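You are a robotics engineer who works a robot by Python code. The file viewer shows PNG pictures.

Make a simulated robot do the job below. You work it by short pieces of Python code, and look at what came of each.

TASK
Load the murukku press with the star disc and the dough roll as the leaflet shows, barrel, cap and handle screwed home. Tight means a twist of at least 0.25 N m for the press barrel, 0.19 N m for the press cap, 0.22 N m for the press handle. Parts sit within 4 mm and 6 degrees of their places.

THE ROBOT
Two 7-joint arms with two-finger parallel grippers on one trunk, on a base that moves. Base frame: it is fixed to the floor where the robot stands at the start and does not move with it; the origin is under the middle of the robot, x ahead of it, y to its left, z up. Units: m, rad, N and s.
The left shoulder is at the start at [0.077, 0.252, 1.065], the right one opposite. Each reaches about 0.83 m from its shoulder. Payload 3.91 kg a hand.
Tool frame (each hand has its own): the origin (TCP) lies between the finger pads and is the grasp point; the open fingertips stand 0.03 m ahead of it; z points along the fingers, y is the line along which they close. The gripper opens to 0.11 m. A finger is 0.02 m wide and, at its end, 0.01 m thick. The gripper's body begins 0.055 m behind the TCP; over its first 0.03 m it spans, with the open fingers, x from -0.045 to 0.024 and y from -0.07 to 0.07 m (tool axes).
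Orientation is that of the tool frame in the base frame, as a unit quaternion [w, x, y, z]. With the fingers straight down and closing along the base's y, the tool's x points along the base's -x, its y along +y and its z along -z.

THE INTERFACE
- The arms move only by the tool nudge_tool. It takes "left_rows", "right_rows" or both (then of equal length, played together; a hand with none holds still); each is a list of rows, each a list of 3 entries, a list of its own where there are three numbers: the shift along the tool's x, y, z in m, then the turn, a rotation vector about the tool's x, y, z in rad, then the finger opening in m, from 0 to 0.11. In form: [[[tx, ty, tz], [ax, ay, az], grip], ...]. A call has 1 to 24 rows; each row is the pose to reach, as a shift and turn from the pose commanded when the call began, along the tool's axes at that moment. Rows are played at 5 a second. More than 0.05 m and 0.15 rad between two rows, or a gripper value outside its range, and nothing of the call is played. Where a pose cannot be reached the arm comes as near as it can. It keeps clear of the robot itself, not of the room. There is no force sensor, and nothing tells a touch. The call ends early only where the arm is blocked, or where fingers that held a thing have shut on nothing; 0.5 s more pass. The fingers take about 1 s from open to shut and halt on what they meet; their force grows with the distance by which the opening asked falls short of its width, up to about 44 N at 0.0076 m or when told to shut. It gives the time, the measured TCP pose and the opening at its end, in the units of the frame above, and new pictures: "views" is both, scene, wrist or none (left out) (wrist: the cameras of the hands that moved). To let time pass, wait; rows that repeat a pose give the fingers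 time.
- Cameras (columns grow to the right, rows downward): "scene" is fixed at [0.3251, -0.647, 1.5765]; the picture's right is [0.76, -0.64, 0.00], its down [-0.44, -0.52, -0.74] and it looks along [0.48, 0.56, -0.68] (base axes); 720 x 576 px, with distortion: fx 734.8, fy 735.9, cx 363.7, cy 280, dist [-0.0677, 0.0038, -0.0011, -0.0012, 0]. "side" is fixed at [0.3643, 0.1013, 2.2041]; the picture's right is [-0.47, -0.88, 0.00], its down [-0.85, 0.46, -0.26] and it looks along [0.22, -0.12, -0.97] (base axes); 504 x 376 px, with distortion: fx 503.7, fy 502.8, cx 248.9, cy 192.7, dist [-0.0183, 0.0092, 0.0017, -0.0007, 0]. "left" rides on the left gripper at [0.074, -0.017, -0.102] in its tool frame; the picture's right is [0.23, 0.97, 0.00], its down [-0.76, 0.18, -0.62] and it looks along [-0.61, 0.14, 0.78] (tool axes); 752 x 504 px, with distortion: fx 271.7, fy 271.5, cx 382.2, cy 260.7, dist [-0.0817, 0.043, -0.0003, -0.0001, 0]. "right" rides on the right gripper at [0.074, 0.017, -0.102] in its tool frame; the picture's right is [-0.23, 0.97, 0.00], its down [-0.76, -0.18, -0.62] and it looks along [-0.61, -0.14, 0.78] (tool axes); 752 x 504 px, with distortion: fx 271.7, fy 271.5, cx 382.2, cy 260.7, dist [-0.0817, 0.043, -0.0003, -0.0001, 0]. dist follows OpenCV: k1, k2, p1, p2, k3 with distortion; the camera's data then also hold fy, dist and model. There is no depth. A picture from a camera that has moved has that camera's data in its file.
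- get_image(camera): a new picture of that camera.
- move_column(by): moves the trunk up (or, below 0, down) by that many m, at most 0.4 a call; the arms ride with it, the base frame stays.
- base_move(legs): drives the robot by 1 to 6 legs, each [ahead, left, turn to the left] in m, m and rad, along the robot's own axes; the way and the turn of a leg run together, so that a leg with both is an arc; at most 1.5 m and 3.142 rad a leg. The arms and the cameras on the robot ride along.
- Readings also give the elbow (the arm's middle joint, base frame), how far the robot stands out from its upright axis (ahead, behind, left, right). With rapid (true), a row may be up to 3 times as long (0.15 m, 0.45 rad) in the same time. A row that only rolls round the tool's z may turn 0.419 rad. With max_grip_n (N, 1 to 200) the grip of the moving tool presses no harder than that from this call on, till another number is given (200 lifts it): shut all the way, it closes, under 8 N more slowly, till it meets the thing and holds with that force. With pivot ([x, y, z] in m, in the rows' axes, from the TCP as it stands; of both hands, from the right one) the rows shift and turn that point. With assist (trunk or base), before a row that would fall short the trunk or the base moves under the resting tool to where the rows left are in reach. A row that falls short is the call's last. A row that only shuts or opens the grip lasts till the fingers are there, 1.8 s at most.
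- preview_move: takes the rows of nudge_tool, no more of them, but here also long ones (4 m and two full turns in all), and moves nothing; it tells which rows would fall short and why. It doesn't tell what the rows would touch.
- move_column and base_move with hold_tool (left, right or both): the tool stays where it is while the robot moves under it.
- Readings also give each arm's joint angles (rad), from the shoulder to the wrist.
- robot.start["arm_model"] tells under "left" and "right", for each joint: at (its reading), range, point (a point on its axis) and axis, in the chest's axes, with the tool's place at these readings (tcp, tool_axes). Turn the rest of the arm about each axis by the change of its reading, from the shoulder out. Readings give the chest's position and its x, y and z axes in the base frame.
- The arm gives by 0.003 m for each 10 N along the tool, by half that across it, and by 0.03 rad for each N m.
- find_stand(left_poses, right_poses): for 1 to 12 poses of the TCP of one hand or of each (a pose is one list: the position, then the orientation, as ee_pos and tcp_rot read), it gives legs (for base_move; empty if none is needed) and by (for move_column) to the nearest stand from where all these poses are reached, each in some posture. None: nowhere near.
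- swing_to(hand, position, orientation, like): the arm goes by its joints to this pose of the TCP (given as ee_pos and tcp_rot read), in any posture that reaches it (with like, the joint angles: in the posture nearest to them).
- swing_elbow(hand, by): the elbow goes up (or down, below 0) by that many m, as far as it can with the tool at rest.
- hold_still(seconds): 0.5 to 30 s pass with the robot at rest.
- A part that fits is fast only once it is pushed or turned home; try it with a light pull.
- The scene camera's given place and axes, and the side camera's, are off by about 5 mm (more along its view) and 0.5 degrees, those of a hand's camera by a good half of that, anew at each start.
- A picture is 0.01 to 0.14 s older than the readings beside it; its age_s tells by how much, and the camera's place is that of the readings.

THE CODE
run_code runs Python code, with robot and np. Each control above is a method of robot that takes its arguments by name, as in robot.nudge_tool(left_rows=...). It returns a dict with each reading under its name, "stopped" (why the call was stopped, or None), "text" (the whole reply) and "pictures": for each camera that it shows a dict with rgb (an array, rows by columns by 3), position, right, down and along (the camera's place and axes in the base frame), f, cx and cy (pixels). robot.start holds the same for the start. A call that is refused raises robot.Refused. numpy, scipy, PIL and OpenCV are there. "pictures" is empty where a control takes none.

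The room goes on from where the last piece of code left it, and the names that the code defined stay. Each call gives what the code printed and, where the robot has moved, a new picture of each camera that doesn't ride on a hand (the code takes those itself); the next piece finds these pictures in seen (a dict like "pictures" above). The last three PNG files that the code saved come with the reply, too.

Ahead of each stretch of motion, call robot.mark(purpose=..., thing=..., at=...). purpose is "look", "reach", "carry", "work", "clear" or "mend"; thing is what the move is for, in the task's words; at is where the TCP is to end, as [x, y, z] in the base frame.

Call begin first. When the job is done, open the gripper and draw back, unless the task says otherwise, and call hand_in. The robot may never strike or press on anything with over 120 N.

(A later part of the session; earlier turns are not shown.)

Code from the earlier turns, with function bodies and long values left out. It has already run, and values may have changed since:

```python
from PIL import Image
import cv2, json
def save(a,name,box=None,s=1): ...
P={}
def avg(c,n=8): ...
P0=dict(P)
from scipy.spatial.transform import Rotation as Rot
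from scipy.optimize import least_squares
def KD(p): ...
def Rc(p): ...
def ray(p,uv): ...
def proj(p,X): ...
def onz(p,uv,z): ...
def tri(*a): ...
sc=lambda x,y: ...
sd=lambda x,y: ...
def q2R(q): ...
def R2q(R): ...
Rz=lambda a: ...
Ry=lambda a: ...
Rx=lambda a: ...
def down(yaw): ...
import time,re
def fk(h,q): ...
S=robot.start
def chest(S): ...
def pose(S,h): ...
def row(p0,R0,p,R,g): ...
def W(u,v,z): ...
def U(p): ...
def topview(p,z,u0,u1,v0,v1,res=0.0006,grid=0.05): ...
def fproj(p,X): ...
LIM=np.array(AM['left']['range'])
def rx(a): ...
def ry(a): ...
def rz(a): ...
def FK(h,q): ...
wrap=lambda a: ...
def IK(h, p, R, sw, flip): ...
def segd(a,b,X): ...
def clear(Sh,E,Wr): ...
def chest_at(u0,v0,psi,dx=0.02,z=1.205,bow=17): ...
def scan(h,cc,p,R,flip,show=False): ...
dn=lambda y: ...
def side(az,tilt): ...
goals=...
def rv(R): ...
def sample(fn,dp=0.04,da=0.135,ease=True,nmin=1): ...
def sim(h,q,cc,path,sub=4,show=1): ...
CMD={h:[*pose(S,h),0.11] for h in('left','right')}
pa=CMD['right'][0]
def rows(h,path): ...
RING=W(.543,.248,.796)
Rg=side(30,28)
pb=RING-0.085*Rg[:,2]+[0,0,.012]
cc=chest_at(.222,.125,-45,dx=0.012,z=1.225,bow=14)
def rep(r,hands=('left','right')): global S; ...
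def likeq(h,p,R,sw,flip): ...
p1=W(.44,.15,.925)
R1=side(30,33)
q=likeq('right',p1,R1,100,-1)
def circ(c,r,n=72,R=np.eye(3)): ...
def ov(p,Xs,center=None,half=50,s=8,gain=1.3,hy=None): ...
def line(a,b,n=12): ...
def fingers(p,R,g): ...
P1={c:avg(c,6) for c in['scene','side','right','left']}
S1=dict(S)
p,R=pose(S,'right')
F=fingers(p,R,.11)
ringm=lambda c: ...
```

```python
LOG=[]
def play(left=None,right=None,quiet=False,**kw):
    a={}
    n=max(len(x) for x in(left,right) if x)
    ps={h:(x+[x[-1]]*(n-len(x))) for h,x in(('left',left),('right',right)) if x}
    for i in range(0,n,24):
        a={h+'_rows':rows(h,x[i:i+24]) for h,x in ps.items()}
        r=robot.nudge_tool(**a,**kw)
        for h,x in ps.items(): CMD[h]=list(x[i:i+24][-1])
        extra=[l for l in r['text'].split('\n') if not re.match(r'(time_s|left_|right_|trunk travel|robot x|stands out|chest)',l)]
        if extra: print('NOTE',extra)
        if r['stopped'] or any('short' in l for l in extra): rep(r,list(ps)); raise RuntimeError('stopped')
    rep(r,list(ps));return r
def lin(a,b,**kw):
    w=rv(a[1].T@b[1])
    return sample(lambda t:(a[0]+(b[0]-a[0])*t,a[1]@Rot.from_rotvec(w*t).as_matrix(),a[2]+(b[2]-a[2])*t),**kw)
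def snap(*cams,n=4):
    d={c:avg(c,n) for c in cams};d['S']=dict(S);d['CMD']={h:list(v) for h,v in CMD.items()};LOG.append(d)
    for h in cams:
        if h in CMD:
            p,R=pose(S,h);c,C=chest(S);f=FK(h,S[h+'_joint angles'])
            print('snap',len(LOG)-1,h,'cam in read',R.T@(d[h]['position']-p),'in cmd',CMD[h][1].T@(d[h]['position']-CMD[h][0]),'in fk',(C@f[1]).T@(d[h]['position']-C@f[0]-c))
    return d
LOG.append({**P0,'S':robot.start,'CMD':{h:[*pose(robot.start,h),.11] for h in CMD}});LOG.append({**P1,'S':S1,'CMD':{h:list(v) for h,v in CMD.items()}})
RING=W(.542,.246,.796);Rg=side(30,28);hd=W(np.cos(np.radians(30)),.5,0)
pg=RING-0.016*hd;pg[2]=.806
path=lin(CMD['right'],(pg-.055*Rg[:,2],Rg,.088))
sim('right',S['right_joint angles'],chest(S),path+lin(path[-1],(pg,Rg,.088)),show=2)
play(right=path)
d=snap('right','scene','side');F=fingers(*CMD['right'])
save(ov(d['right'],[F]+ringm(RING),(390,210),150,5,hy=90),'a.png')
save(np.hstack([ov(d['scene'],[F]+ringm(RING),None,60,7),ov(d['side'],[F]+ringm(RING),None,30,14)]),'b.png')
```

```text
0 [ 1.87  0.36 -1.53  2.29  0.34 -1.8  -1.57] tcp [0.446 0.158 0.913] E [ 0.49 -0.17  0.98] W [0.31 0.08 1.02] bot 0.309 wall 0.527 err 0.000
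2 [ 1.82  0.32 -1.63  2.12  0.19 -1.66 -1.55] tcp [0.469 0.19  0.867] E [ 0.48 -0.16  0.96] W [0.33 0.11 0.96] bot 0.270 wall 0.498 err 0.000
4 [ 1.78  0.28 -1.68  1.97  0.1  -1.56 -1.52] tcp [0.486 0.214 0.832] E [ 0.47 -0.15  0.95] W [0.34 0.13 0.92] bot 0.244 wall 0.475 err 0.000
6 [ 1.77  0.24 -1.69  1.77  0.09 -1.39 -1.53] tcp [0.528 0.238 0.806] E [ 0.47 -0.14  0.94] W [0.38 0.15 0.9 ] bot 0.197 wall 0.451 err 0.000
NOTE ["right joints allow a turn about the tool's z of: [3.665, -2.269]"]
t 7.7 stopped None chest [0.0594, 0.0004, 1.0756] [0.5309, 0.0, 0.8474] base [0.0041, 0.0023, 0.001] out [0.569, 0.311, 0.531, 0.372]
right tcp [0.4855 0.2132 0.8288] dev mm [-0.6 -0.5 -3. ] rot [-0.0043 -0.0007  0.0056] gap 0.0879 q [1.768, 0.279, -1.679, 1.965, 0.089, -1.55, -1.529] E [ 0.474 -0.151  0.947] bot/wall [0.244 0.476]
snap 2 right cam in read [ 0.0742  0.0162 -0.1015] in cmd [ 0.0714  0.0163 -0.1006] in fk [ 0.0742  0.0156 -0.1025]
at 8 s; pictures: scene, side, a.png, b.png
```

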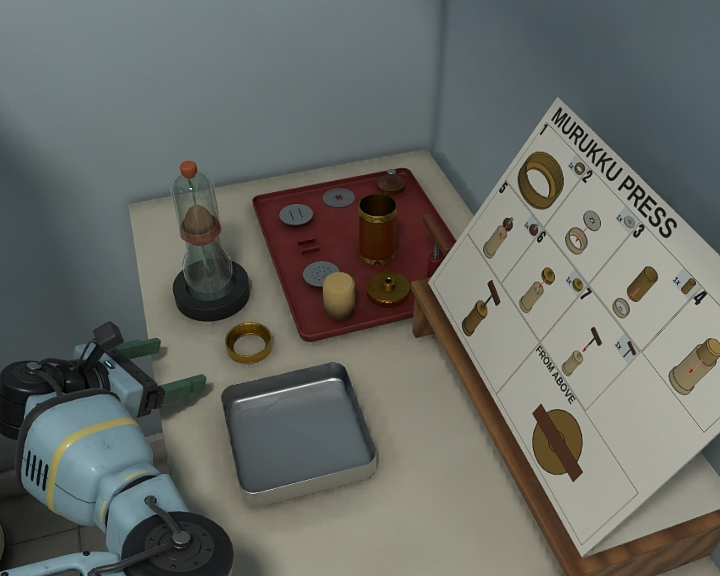

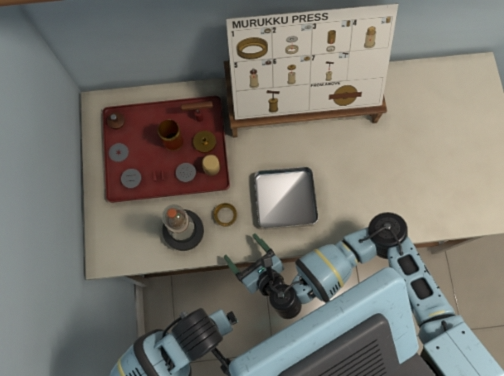

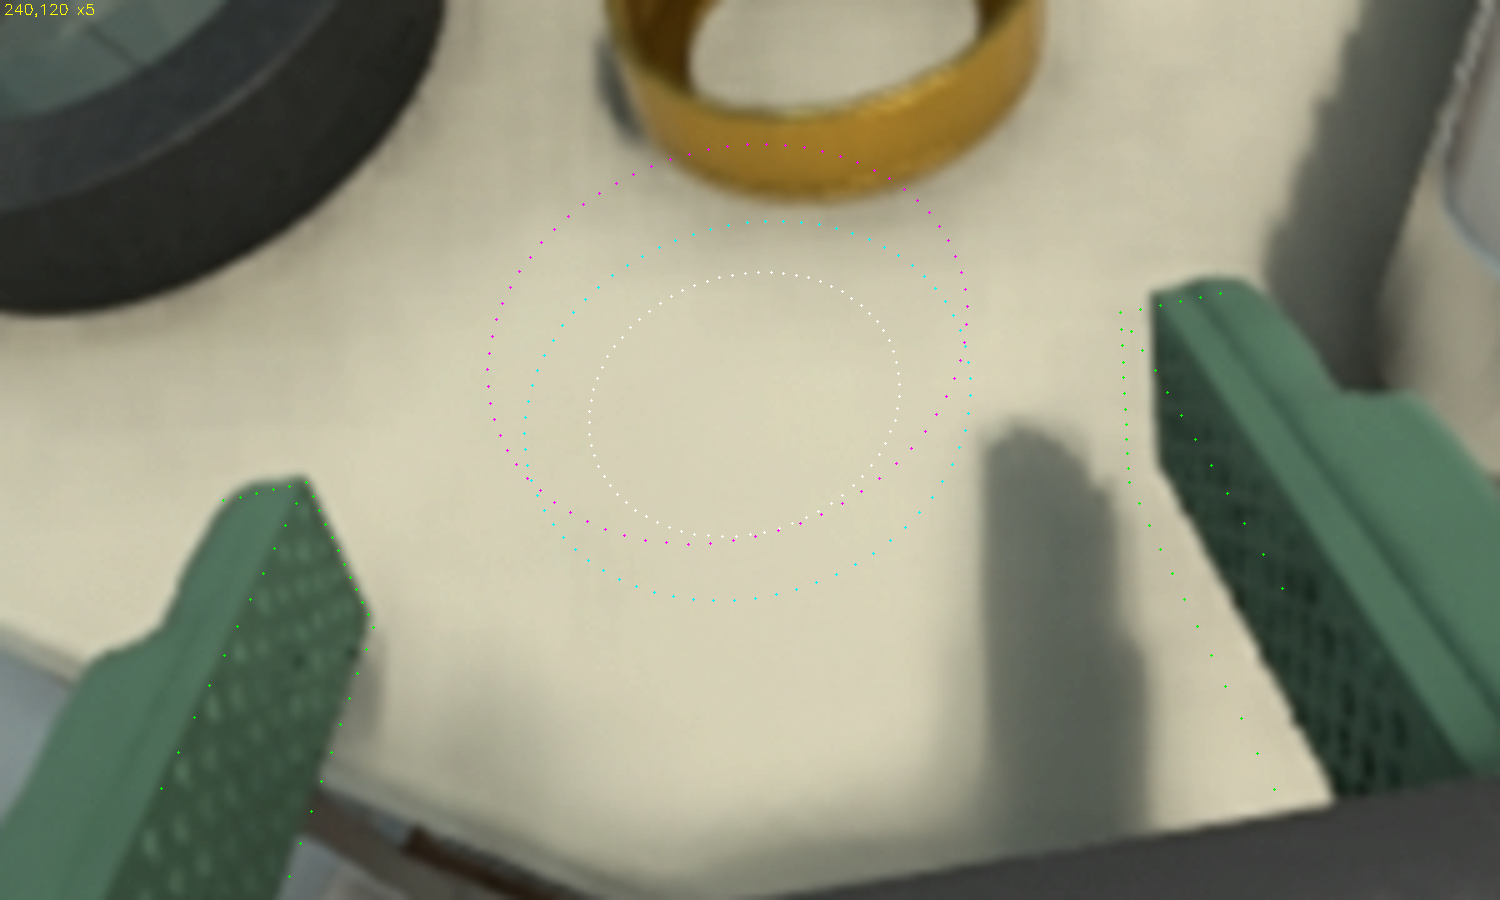

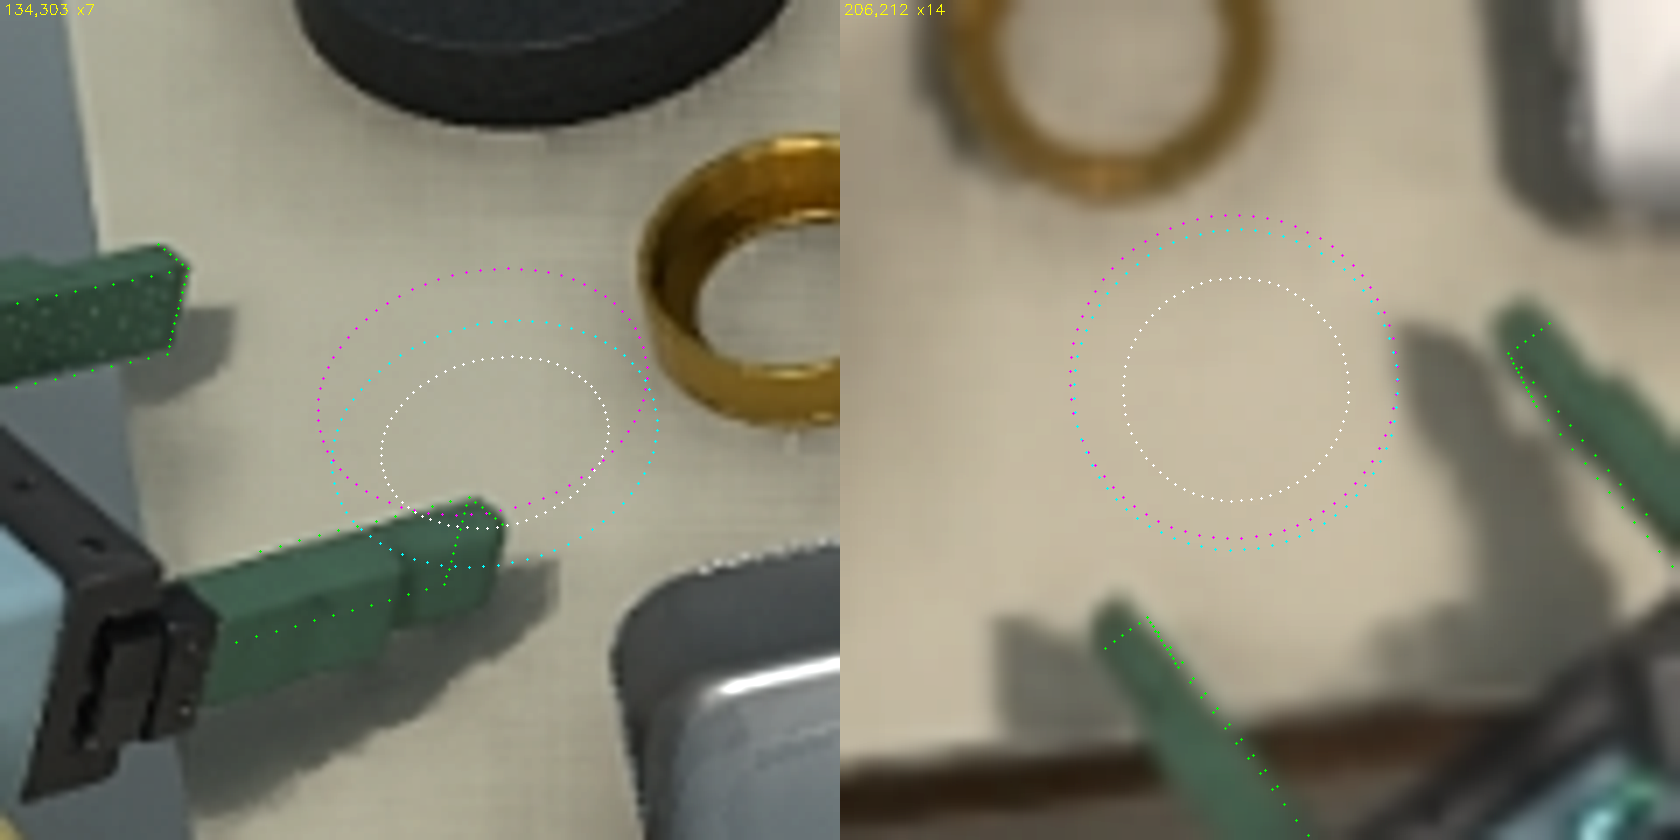

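```python
from scipy.ndimage import map_coordinates,gaussian_filter
from scipy.spatial import ConvexHull
def hull(p,circles):
    uv=np.vstack([fproj(p,c) for c in circles]);return uv[ConvexHull(uv).vertices]
def sdist(H,pts):
    e=np.roll(H,-1,0)-H;n=np.stack([e[:,1],-e[:,0]],1);n/=np.linalg.norm(n,axis=1)[:,None]
    return (pts@n.T-(H*n).sum(1)).max(1)
def edges(p,H,rng=4,step=2.0,thr=4,chan=None):
    Hc=np.vstack([H,H[:1]]);s=np.r_[0,np.cumsum(np.linalg.norm(np.diff(Hc,axis=0),axis=1))];t=np.arange(0,s[-1],step)
    at=lambda t:np.stack([np.interp(t%s[-1],s,Hc[:,0]),np.interp(t%s[-1],s,Hc[:,1])],1)
    q=at(t);e=at(t+1)-at(t-1);n=np.stack([e[:,1],-e[:,0]],1);n/=np.linalg.norm(n,axis=1)[:,None]
    im=p['rgb'].astype(float);o=np.arange(-rng,rng+.01,.1);out=[]
    X=q[:,None]+o[None,:,None]*n[:,None]
    v=np.stack([map_coordinates(gaussian_filter(im[...,k],.6),[X[...,1],X[...,0]],order=3,mode='nearest') for k in range(3)],-1)
    g=np.gradient(v,.1,axis=1);g=np.linalg.norm(g,axis=2) if chan is None else g@np.array(chan,float)
    k=g.argmax(1);ok=(k>1)&(k<len(o)-2)&(g.max(1)>thr)
    return X[np.arange(len(q)),k][ok]
def fitsil(views,model,x0,sig,iters=(6,3,2),chan=None,loss=.5):
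    x=np.array(x0,float);x0=x.copy();sig=np.array(sig,float)
    for rng in iters:
        E=[edges(p,hull(p,model(x)),rng,chan=chan) for p in views]
        f=lambda y:np.r_[np.concatenate([sdist(hull(p,model(y)),e) for p,e in zip(views,E)]),np.repeat((y-x0)/sig*.1,25)]
        r=least_squares(f,x,loss='cauchy',f_scale=loss,x_scale=1e-3,diff_step=None);x=r.x
    return x,E,float(np.median(np.abs(r.fun[:-25*len(x)])))
mring=lambda x:[circ(W(x[0],x[1],x[2]),x[3]),circ(W(x[0],x[1],x[2]+x[4]),x[3])]
print(U(onz(d['scene'],(249,340),.796)))
c0=U(onz(d['scene'],(249,340),.796))
for vs in (['right'],['scene'],['side'],['right','scene']):
    x,E,m=fitsil([d[v] for v in vs],mring,[c0[0],c0[1],.779,.033,.017],[.1,.1,1e-5 if len(vs)==1 else .1,.01,.003]);print(vs,x,m)
for vs in (['right'],['scene'],['side'],['right','scene']):
    x1,E,m=fitsil([P1[v] for v in vs],mring,[.542,.246,.779,.033,.017],[.1,.1,1e-5 if len(vs)==1 else .1,.01,.003]);print(vs,x1,m)
save(ov(d['right'],mring(x)+[circ(W(.579,.383,.779),.058),circ(W(.579,.383,.802),.058),line(W(.56,.17,.812),W(.72,.17,.812))],(376,160),376,2,hy=160),'a.png')
save(np.abs(d['scene']['rgb'].astype(int)-P0['scene']['rgb']).clip(0,60).astype(np.uint8)*4,'b.png')
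```

```text
[0.6118 0.2598 0.796 ]
['right'] [0.6122 0.2599 0.779  0.0345 0.0173] 0.20985171604268515
['scene'] [0.6109 0.2632 0.779  0.0333 0.0177] 0.08754083457820627
['side'] [0.6214 0.2609 0.779  0.0276 0.0166] 0.31743818184223116
['right', 'scene'] [0.61   0.2588 0.7812 0.034  0.0171] 0.3292698398539855
['right'] [0.5432 0.2445 0.779  0.0337 0.0177] 0.1083656443852874
['scene'] [0.5412 0.2483 0.779  0.0336 0.017 ] 0.12682152538679148
['side'] [0.5468 0.2517 0.779  0.0349 0.0147] 0.3689851951842371
['right', 'scene'] [0.5406 0.242  0.7848 0.0332 0.0166] 0.2527336283021313
at 8 s; pictures: a.png, b.png
```

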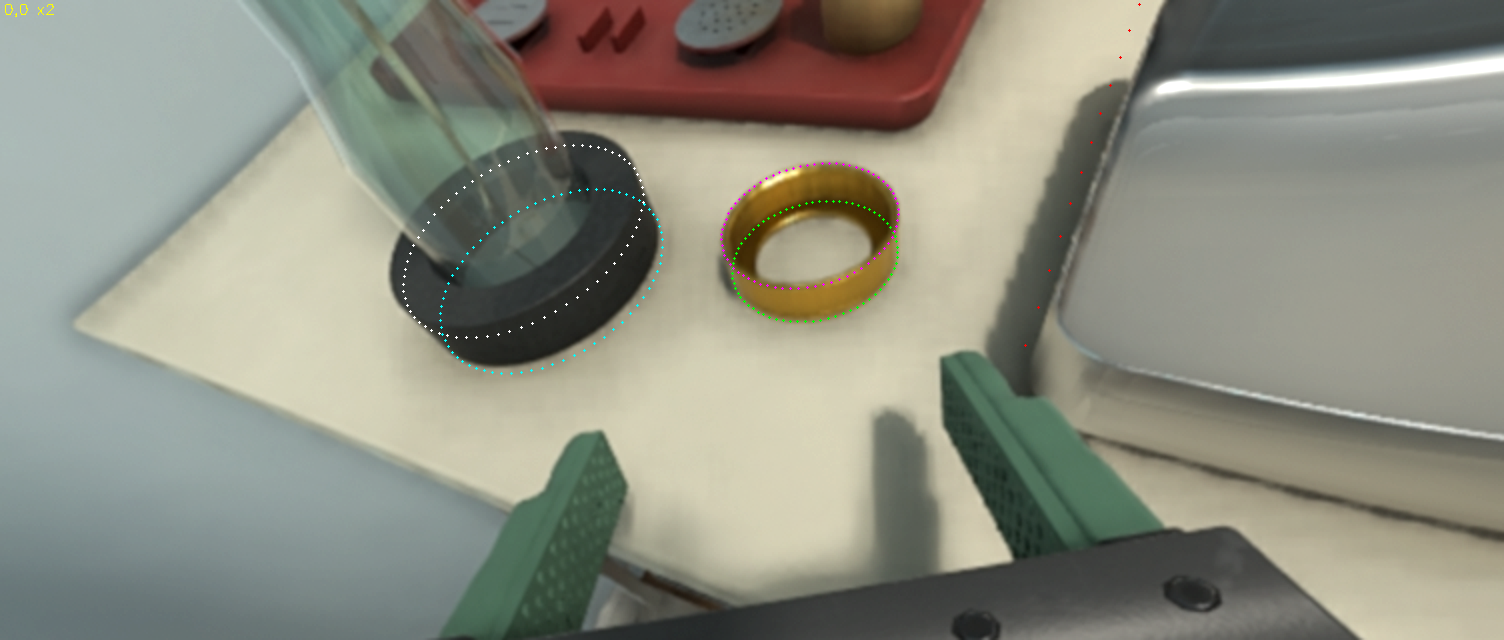

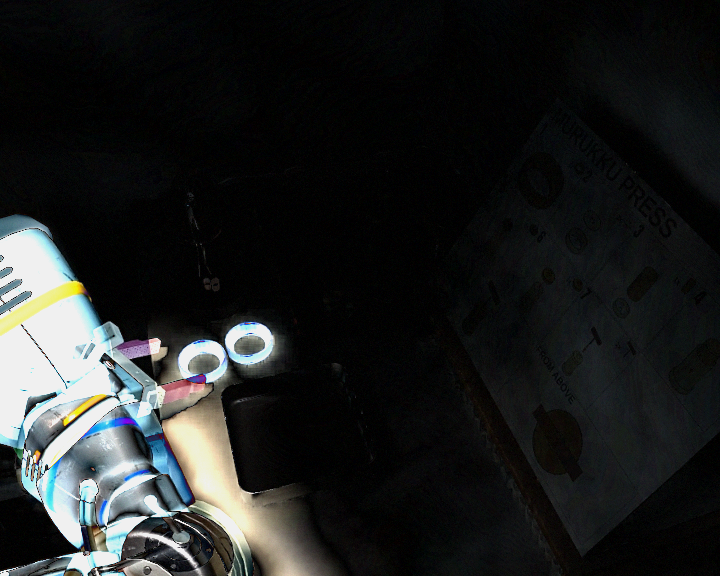

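```python
def bez(*w,**kw):
    # w: poses (p,R,g); de Casteljau on position, rotation and grip
    def fn(t):
        L=list(w)
        while len(L)>1: L=[(a[0]+(b[0]-a[0])*t,a[1]@cv2.Rodrigues(cv2.Rodrigues(a[1].T@b[1])[0]*t)[0],a[2]+(b[2]-a[2])*t) for a,b in zip(L,L[1:])]
        return L[0]
    return sample(fn,**kw)
hdir=lambda az:W(np.cos(np.radians(az)),np.sin(np.radians(az)),0)
RING=W(.611,.2595,.799);Rg=side(17,33);pg=RING-.0165*hdir(17);pg[2]=.8155
robot.mark(purpose='reach',thing='press ring',at=pg.tolist())
path=bez(CMD['right'],(pg-.07*hdir(17)+[0,0,.02],Rg,.084),(pg,Rg,.084),dp=.025)
print(robot.preview_move(right_rows=rows('right',path))['text'])
play(right=path)
d=snap('right','scene','side');F=fingers(*pose(S,'right'),.084)
x,E,m=fitsil([d['right']],mring,[.611,.26,.782,.0333,.017],[.1,.1,.1,1e-5,.003],iters=(10,5,3));print(x,m)
save(ov(d['right'],[F]+mring(x),(390,210),150,5,hy=90),'a.png')
save(ov(d['scene'],[F]+mring(x),None,90,6,hy=70),'b.png')
```

```text
every row is in reach
NOTE ["right joints allow a turn about the tool's z of: [3.665, -2.094]"]
t 9.3 stopped None chest [0.0595, 0.0004, 1.0755] [0.531, 0.0, 0.8474] base [0.0041, 0.0023, 0.001] out [0.683, 0.311, 0.531, 0.325]
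right tcp [0.5986 0.2529 0.8147] dev mm [ 3.3 -1.8 -0.8] rot [-0.0013 -0.0039  0.0022] gap 0.0849 q [1.78, 0.133, -1.562, 1.452, 0.227, -1.4, -1.592] E [ 0.462 -0.101  0.952] bot/wall [0.119 0.4  ]
snap 3 right cam in read [ 0.0722  0.0159 -0.1036] in cmd [ 0.0727  0.0184 -0.1012] in fk [ 0.0732  0.0148 -0.1038]
[0.6095 0.2566 0.786  0.0333 0.0165] 0.21179716450059427
at 9 s; pictures: scene, side, a.png, b.png
```

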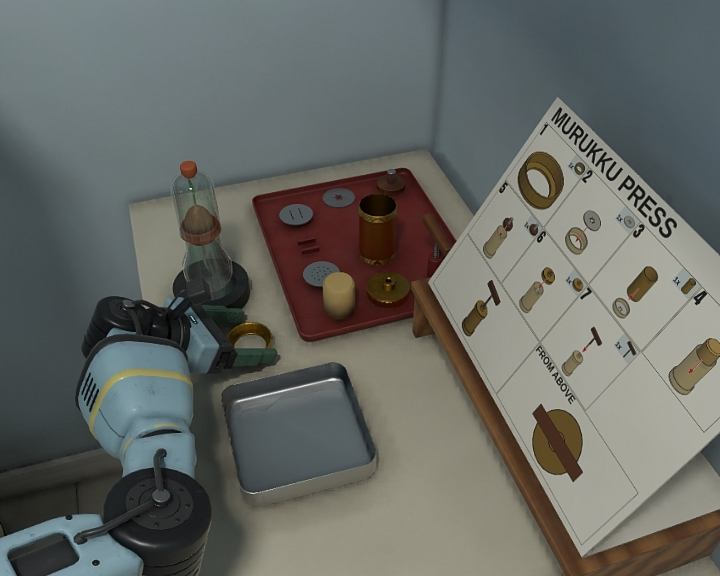

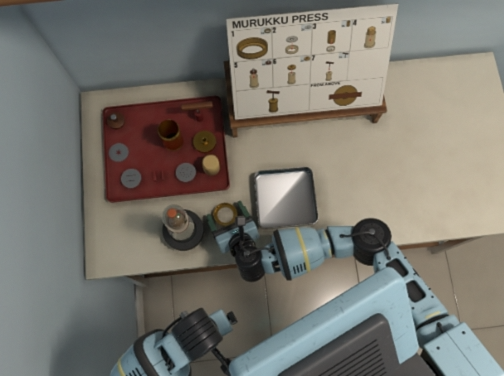

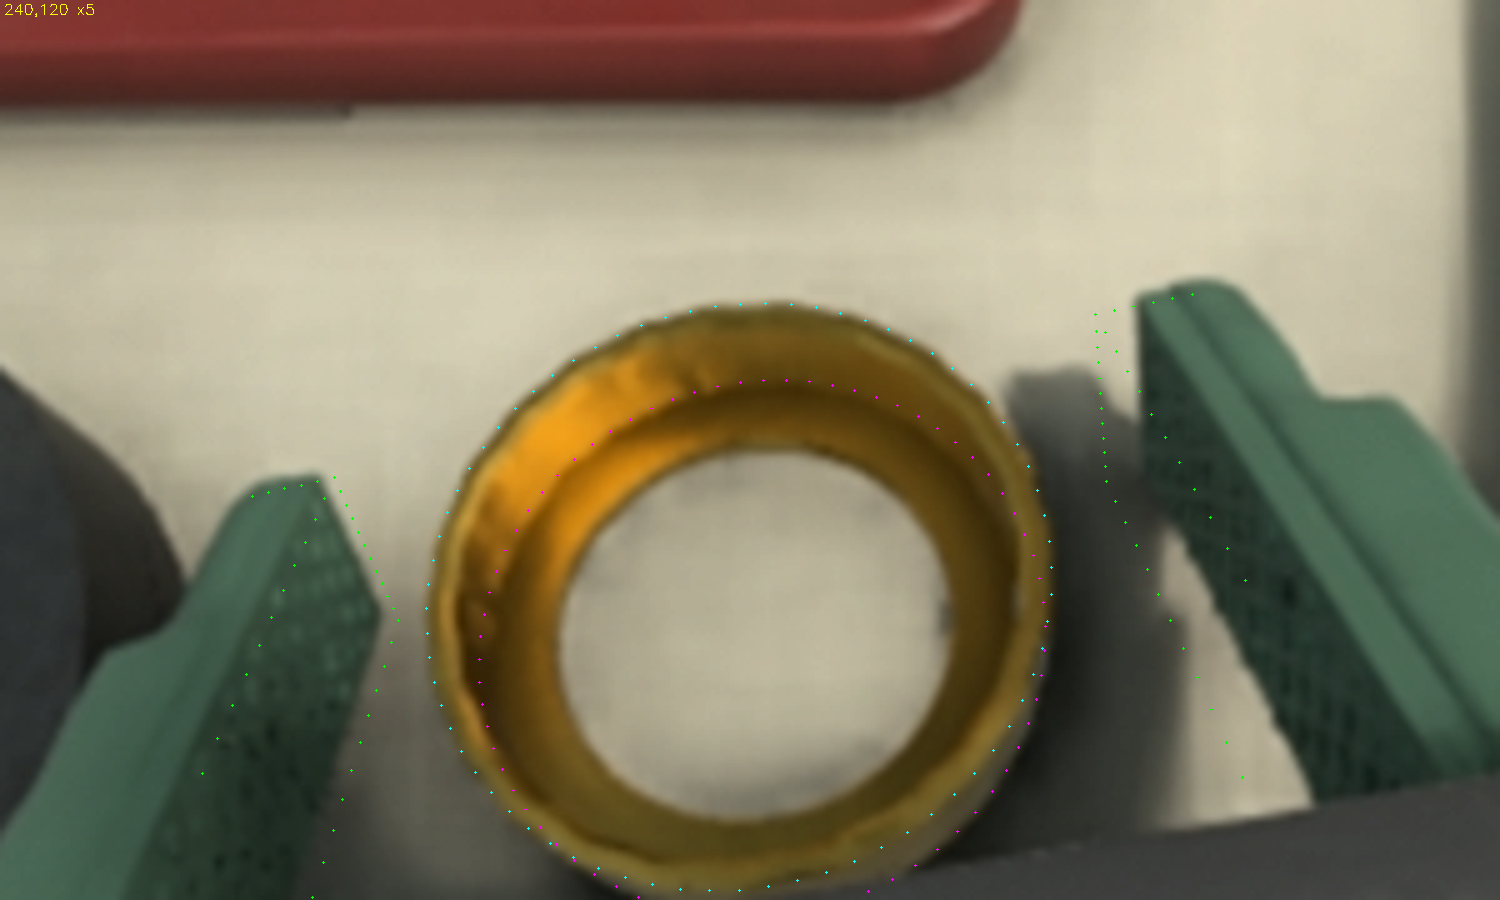

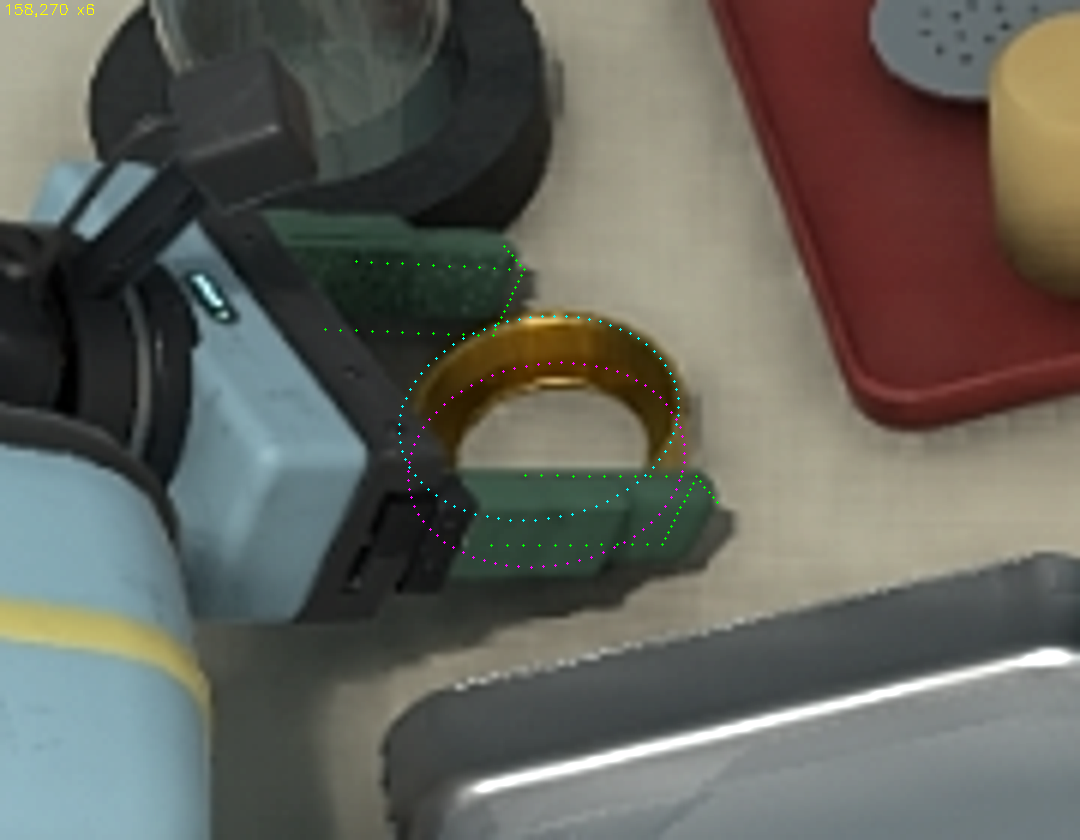

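```python
cp=lambda x0,y0,s,x,y:(x0+(x+.5)/s-.5,y0+(y+.5)/s-.5)
obs=[(.11,(240,140,5),[(213,397),(283,528),(1262,172),(1260,340)]),(.0879,(240,120,5),[(303,477),(371,615),(1151,293),(1159,465)]),(.0849,(240,120,5),[(317,473),(380,612),(1135,298),(1143,468)])]
Rct=Rot.from_matrix([Rc(l['right'])@pose(l['S'],'right')[1] for l in LOG]).mean().as_matrix()
def camat(p,pos,Rm): return {**p,'position':np.array(pos),'right':Rm[0],'down':Rm[1],'along':Rm[2]}
def f(x):
    cam=camat(P['right'],x[:3],Rct);o=[]
    for g,cr,pp in obs:
        X=[[.01,-(g+x[3])/2,.03],[-.01,-(g+x[3])/2,.03],[.01,(g+x[3])/2,.03],[-.01,(g+x[3])/2,.03]]
        o+=list((fproj(cam,np.array(X))-[cp(*cr,*a) for a in pp]).ravel())
    return np.r_[o,(x[:3]-[.0735,.0165,-.102])/.0025*.5]
r=least_squares(f,[.074,.017,-.102,0],x_scale=1e-3);print(r.x,r.fun.round(1));CAM={'right':(r.x[:3],Rct)}
pg2=CMD['right'][0]-.004*hdir(17)+.0015*hdir(107)+[0,0,-.002]
play(right=[(pg2,Rg,.078),(pg2,Rg,0)],max_grip_n=30)
d=snap('right')
robot.mark(purpose='carry',thing='press ring',at=W(.515,-.075,.81).tolist())
play(right=lin(CMD['right'],(pg2+W(-.015,-.02,.05),Rg,0),dp=.03))
d2=snap('right','scene')
save(np.vstack([ov(d['right'],[],(390,230),150,4,hy=90),ov(d2['right'],[],(390,230),150,4,hy=90)]),'a.png')
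```

```text
[ 0.0717  0.0149 -0.1043  0.0058] [ 0.2 -0.2  0.6  1.4 -0.5 -0.2 -0.4  0.4  0.  -0.2 -0.2  0.6  0.  -0.  -0.2 -0.8 -0.3  0.   0.3  0.7  0.3 -0.4  0.3 -0.9 -0.4 -0.3 -0.5]
NOTE ["right joints allow a turn about the tool's z of: [3.665, -2.094]"]
t 10.3 stopped None chest [0.0594, 0.0004, 1.0755] [0.5309, 0.0, 0.8474] base [0.0041, 0.0023, 0.001] out [0.678, 0.311, 0.531, 0.323]
right tcp [0.5918 0.2528 0.8121] dev mm [ 0.9 -2.2 -1.4] rot [-0.0028  0.0003  0.0021] gap 0.0662 q [1.775, 0.126, -1.564, 1.459, 0.225, -1.412, -1.587] E [ 0.462 -0.1    0.951] bot/wall [0.121 0.398]
snap 4 right cam in read [ 0.0747  0.0149 -0.1043] in cmd [ 0.0738  0.0171 -0.1032] in fk [ 0.0745  0.0155 -0.1048]
NOTE ["right joints allow a turn about the tool's z of: [3.491, -2.094]"]
t 11.3 stopped None chest [0.0595, 0.0004, 1.0755] [0.531, 0.0, 0.8474] base [0.0041, 0.0023, 0.001] out [0.654, 0.311, 0.531, 0.342]
right tcp [0.5751 0.2326 0.8648] dev mm [-0.9 -2.4  1.3] rot [-0.0003  0.0012  0.0013] gap 0.0662 q [1.833, 0.192, -1.511, 1.649, 0.286, -1.548, -1.614] E [ 0.472 -0.117  0.968] bot/wall [0.148 0.418]
snap 5 right cam in read [ 0.0726  0.0154 -0.102 ] in cmd [ 0.073   0.0175 -0.1039] in fk [ 0.0729  0.0164 -0.1025]
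at 11 s; pictures: scene, side, a.png
```

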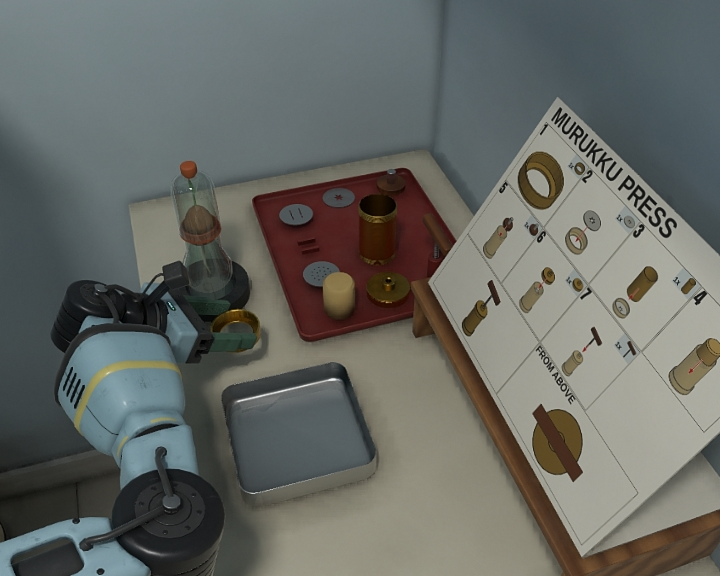

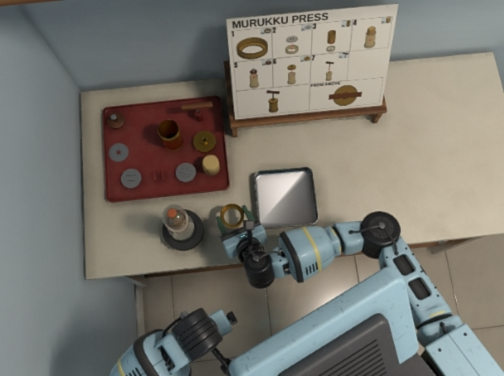

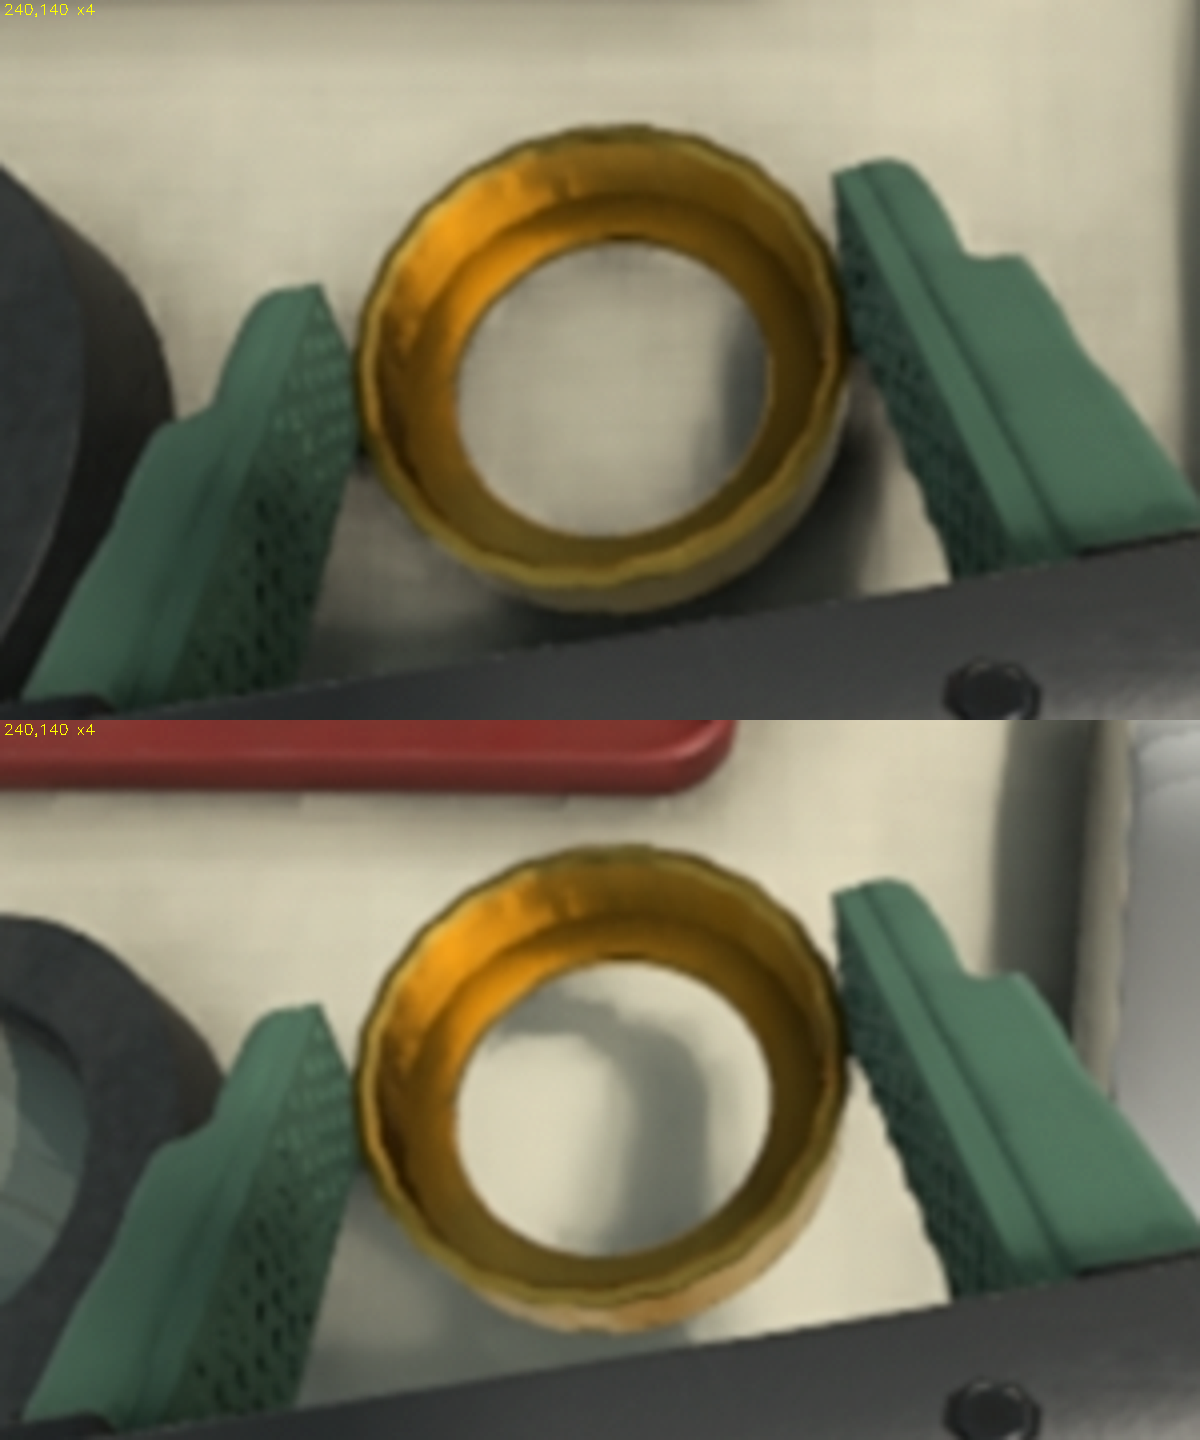

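```python
r=robot.move_column(by=0.15);print(r['text'])
for h in CMD: CMD[h][0]=CMD[h][0]+[0,0,.15]
rep(r)
```

```text
time_s: 13.7
left_ee_pos: [0.39, 0.1883, 1.2428]
left_tcp_rot: [-0.003, -0.001, 1.0, 0.0]
left_finger_gap: 0.11
left_joint angles: [2.061, 0.707, -1.176, 1.911, 1.939, -2.005, 1.323]
left_elbow: [0.2942, 0.446, 1.2967]
right_ee_pos: [0.6214, 0.0039, 1.0102]
right_tcp_rot: [0.02, 0.879, -0.037, 0.475]
right_finger_gap: 0.0662
right_joint angles: [1.492, 0.141, -1.433, 1.447, 0.239, -1.417, -1.719]
right_elbow: [0.3474, -0.2685, 1.1142]
trunk travel left (down, up): [-0.478, 0.036]
robot x, y, heading: [0.0041, 0.0023, 0.001]
stands out: [0.656, 0.28, 0.52, 0.334]
chest position: [0.0127, 0.0001, 1.2291]
chest axes: [[0.963, 0.0, -0.2696], [0.0, 1.0, 0.0], [0.2696, 0.0, 0.963]]
t 13.7 stopped None chest [0.0127, 0.0001, 1.2291] [0.2696, 0.0, 0.963] base [0.0041, 0.0023, 0.001] out [0.656, 0.28, 0.52, 0.334]
left tcp [0.2916 0.3202 1.2428] dev mm [ 0.6  1.3 -1.2] rot [-0.0004  0.0063  0.002 ] gap 0.11 q [2.061, 0.707, -1.176, 1.911, 1.939, -2.005, 1.323] E [0.107 0.524 1.297] bot/wall [0.424 0.07 ]
right tcp [0.5751 0.2354 1.0102] dev mm [-0.9  0.5 -3.3] rot [-0.0012  0.0038  0.0014] gap 0.0662 q [1.492, 0.141, -1.433, 1.447, 0.239, -1.417, -1.719] E [ 0.422 -0.12   1.114] bot/wall [0.183 0.417]
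at 14 s; pictures: scene, side
```

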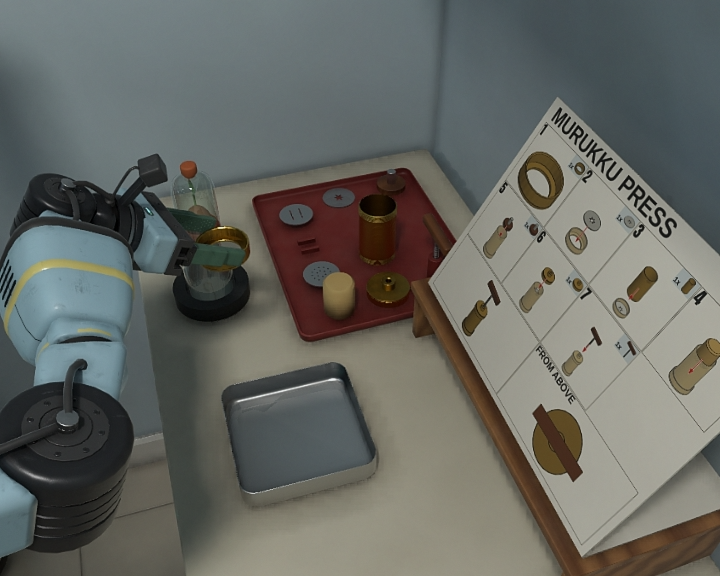

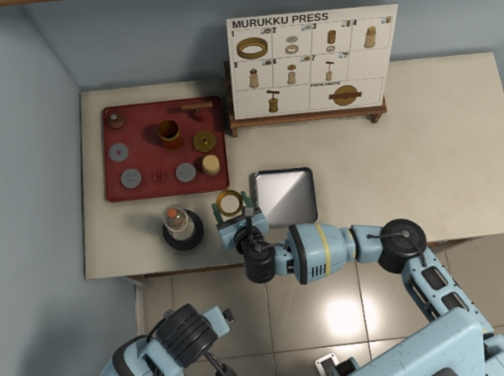

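```python
d=snap('side','left','scene')
print([onz(d['side'],(327,356),z) for z in(0,.05,.2)])
save(d['side']['rgb'],'a.png',(270,300,430,376),8);save(d['left']['rgb'],'b.png',None,1.5)
def simr(h,q,cc,path):
    c,C=cc;mb=mw=mm=9;me=0
    for ps in path:
        q=sim(h,q,cc,[ps],show=0);f=FK(h,q);b,w=clear(*[C@x+c for x in f[2:5]])
        mb=min(mb,b);mw=min(mw,w);mm=min(mm,np.minimum(q-LIM[:,0],LIM[:,1]-q).min());me=max(me,np.linalg.norm(C@f[0]+c-ps[0]))
    return q,'bot %.3f wall %.3f lim %.2f err %.3f'%(mb,mw,mm,me),U(C@f[3]+c).round(2)
def poly(pp,n=6): return [(W(*(a[:3]+(b[:3]-a[:3])*t)),dn(a[3]+(b[3]-a[3])*t),0) for a,b in zip(np.array(pp),np.array(pp)[1:]) for t in np.linspace(0,1,n)[1:]]
for st in [(.222,.125,-45),(.222,.10,-40),(.235,.085,-35),(.24,.07,-30)]:
    cc=chest_at(*st,dx=.0086,z=1.229,bow=15.6);q=np.array(S['left_joint angles']);print(st,U(cc[1]@[.02,.252,0]+cc[0]))
    cur=[*U(cc[1]@FK('left',q)[0]+cc[0]),st[2]]
    for k,yaw,ya in [('star',-90,-90),('barrel',0,0),('dough',0,-90),('piston',-90,-90),('cap',0,0),('handle',-90,0)]:
        g=goals[k]
        q,t,E=simr('left',q,cc,poly([cur,[.77,.25,1.03,yaw],[g[0],g[1],.97,yaw],[*g,yaw]]));print(' ',k,q.round(2),t,E)
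        q,t,E=simr('left',q,cc,poly([[*g,yaw],[g[0],g[1],.97,yaw],[.77,.25,1.0,yaw],[.53,-.075,.98,ya],[.53,-.075,.89,ya]]));print('    ',q.round(2),t,E)
        cur=[.53,-.075,.98,ya]
```

```text
snap 6 left cam in read [ 0.0742 -0.0171 -0.1024] in cmd [ 0.0726 -0.0164 -0.1016] in fk [ 0.0729 -0.0173 -0.1029]
[array([ 0.1008, -0.1271,  0.    ]), array([ 0.1068, -0.1219,  0.05  ]), array([ 0.1247, -0.1064,  0.2   ])]
(0.222, 0.125, -45) [0.4199 0.2835 1.2236]
  star [ 1.64  1.82 -2.21  1.31  1.91 -0.79 -1.45] bot 0.130 wall 0.004 lim 0.03 err 0.000 [0.61 0.56 1.22]
     [ 1.44  0.48 -1.58  1.98  1.17 -1.54  0.72] bot 0.113 wall 0.004 lim 0.17 err 0.000 [0.71 0.17 1.1 ]
  barrel [ 1.39  1.77 -1.64  1.7   1.6  -1.05  0.7 ] bot 0.113 wall 0.037 lim 0.16 err 0.000 [0.63 0.54 1.24]
     [ 1.41  0.48 -1.55  1.98  1.15 -1.56  2.28] bot 0.110 wall 0.037 lim 0.17 err 0.000 [0.71 0.18 1.1 ]
  dough [ 1.32  1.67 -1.68  2.07  1.29 -1.    1.27] bot 0.084 wall 0.044 lim 0.16 err 0.000 [0.65 0.52 1.22]
     [ 1.46  0.48 -1.6   1.98  1.18 -1.52  0.73] bot 0.092 wall 0.044 lim 0.17 err 0.000 [0.71 0.17 1.11]
  piston [ 1.35  1.47 -2.02  0.71  2.36 -0.97 -1.79] bot 0.106 wall 0.029 lim 0.16 err 0.000 [0.68 0.48 1.18]
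     [ 1.49  0.48 -1.63  1.98  1.19 -1.49  0.74] bot 0.117 wall 0.030 lim 0.17 err 0.000 [0.71 0.17 1.12]
  cap [ 1.34  1.52 -1.72  1.68  1.46 -0.93  0.99] bot 0.113 wall 0.061 lim 0.16 err 0.000 [0.68 0.49 1.2 ]
     [ 1.47  0.48 -1.61  1.98  1.18 -1.51  2.3 ] bot 0.115 wall 0.063 lim 0.17 err 0.000 [0.71 0.17 1.11]
  handle [ 1.52  1.48 -1.64  1.44  1.59 -1.17 -0.83] bot 0.118 wall 0.063 lim 0.16 err 0.000 [0.69 0.48 1.2 ]
     [ 1.49  0.48 -1.63  1.98  1.19 -1.5   2.31] bot 0.119 wall 0.065 lim 0.17 err 0.000 [0.71 0.17 1.11]
(0.222, 0.1, -40) [0.4053 0.2751 1.2236]
  star [ 1.47  1.69 -2.06  1.22  2.01 -0.8  -1.53] bot 0.129 wall 0.016 lim 0.03 err 0.000 [0.61 0.54 1.22]
     [ 1.42  0.45 -1.57  1.99  1.15 -1.56  0.67] bot 0.106 wall 0.016 lim 0.20 err 0.000 [0.7  0.18 1.1 ]
  barrel [ 1.33  1.67 -1.54  1.62  1.6  -1.09  0.64] bot 0.105 wall 0.048 lim 0.19 err 0.000 [0.62 0.53 1.23]
     [ 1.39  0.45 -1.54  1.99  1.13 -1.59  2.23] bot 0.101 wall 0.048 lim 0.20 err 0.000 [0.7  0.18 1.09]
  dough [ 1.28  1.6  -1.59  2.02  1.31 -1.04  1.19] bot 0.076 wall 0.051 lim 0.19 err 0.000 [0.63 0.52 1.21]
     [ 1.44  0.45 -1.59  1.99  1.16 -1.54  0.68] bot 0.085 wall 0.051 lim 0.20 err 0.000 [0.7  0.18 1.1 ]
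  piston [ 1.18  1.31 -1.69  0.46  2.21 -1.11 -1.86] bot 0.079 wall 0.042 lim 0.19 err 0.000 [0.68 0.46 1.15]
     [ 1.46  0.45 -1.62  1.99  1.17 -1.52  0.69] bot 0.097 wall 0.043 lim 0.20 err 0.000 [0.7  0.18 1.11]
  cap [ 1.29  1.44 -1.61  1.62  1.46 -0.98  0.91] bot 0.098 wall 0.070 lim 0.19 err 0.000 [0.66 0.48 1.18]
     [ 1.43  0.45 -1.58  1.99  1.16 -1.55  2.25] bot 0.107 wall 0.071 lim 0.20 err 0.000 [0.7  0.18 1.1 ]
  handle [ 1.47  1.38 -1.55  1.36  1.57 -1.22 -0.89] bot 0.109 wall 0.071 lim 0.19 err 0.000 [0.68 0.47 1.19]
     [ 1.45  0.45 -1.6   1.99  1.17 -1.53  2.25] bot 0.112 wall 0.072 lim 0.20 err 0.000 [0.7  0.18 1.1 ]
(0.235, 0.085, -35) [0.4024 0.2754 1.2236]
  star [ 1.34  1.61 -1.88  1.2   1.96 -0.83 -1.52] bot 0.127 wall 0.015 lim 0.03 err 0.000 [0.6  0.54 1.21]
     [ 1.41  0.38 -1.58  1.99  1.14 -1.58  0.65] bot 0.099 wall 0.016 lim 0.21 err 0.000 [0.69 0.19 1.09]
  barrel [ 1.28  1.59 -1.44  1.61  1.56 -1.14  0.64] bot 0.098 wall 0.047 lim 0.20 err 0.000 [0.61 0.54 1.21]
     [ 1.37  0.38 -1.53  1.99  1.11 -1.62  2.2 ] bot 0.092 wall 0.047 lim 0.21 err 0.000 [0.69 0.19 1.08]
  dough [ 1.23  1.52 -1.51  2.01  1.29 -1.09  1.17] bot 0.070 wall 0.050 lim 0.20 err 0.000 [0.62 0.52 1.2 ]
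     [ 1.42  0.38 -1.59  1.99  1.14 -1.57  0.66] bot 0.079 wall 0.050 lim 0.21 err 0.000 [0.7  0.18 1.09]
  piston [ 1.2   1.21 -1.5   0.41  1.99 -1.17 -1.86] bot 0.069 wall 0.042 lim 0.20 err 0.000 [0.67 0.45 1.14]
     [ 1.44  0.38 -1.61  1.99  1.15 -1.56  0.66] bot 0.088 wall 0.043 lim 0.21 err 0.000 [0.7  0.18 1.1 ]
  cap [ 1.23  1.36 -1.51  1.6   1.41 -1.05  0.9 ] bot 0.088 wall 0.070 lim 0.20 err 0.000 [0.65 0.49 1.17]
     [ 1.4   0.38 -1.56  1.99  1.13 -1.59  2.22] bot 0.097 wall 0.071 lim 0.21 err 0.000 [0.69 0.19 1.09]
  handle [ 1.44  1.29 -1.47  1.35  1.53 -1.26 -0.9 ] bot 0.100 wall 0.072 lim 0.20 err 0.000 [0.67 0.47 1.18]
     [ 1.41  0.38 -1.58  1.99  1.14 -1.58  2.22] bot 0.104 wall 0.073 lim 0.21 err 0.000 [0.69 0.19 1.09]
(0.24, 0.07, -30) [0.3901 0.2743 1.2236]
  star [ 1.24  1.51 -1.7   1.14  1.89 -0.9  -1.53] bot 0.126 wall 0.019 lim 0.03 err 0.000 [0.59 0.54 1.19]
     [ 1.4   0.32 -1.58  1.98  1.13 -1.6   0.61] bot 0.091 wall 0.020 lim 0.24 err 0.000 [0.68 0.19 1.08]
  barrel [ 1.26  1.48 -1.35  1.55  1.52 -1.21  0.6 ] bot 0.088 wall 0.052 lim 0.24 err 0.000 [0.6  0.53 1.2 ]
     [ 1.35  0.32 -1.53  1.98  1.1  -1.64  2.15] bot 0.080 wall 0.052 lim 0.22 err 0.000 [0.68 0.2  1.07]
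  dough [ 1.2   1.43 -1.43  1.96  1.29 -1.16  1.11] bot 0.059 wall 0.053 lim 0.24 err 0.000 [0.61 0.52 1.18]
     [ 1.41  0.32 -1.59  1.98  1.13 -1.59  0.61] bot 0.069 wall 0.053 lim 0.24 err 0.000 [0.68 0.19 1.09]
  piston [ 1.21  1.12 -1.25  0.4   1.71 -1.23 -1.84] bot 0.060 wall 0.043 lim 0.23 err 0.012 [0.66 0.45 1.13]
     [ 1.37  0.32 -1.54  1.98  1.1  -1.63  0.59] bot 0.065 wall 0.043 lim 0.23 err 0.000 [0.68 0.2  1.07]
  cap [ 1.11  1.25 -1.29  1.55  1.35 -1.15  0.84] bot 0.066 wall 0.075 lim 0.22 err 0.000 [0.63 0.49 1.14]
     [ 1.31  0.32 -1.49  1.98  1.07 -1.68  2.13] bot 0.071 wall 0.076 lim 0.17 err 0.000 [0.67 0.2  1.06]
  handle [ 1.36  1.17 -1.31  1.28  1.45 -1.34 -0.95] bot 0.083 wall 0.077 lim 0.23 err 0.000 [0.66 0.46 1.16]
     [ 1.32  0.32 -1.5   1.98  1.07 -1.68  2.14] bot 0.081 wall 0.077 lim 0.18 err 0.000 [0.67 0.2  1.06]
at 14 s; pictures: a.png, b.png
```

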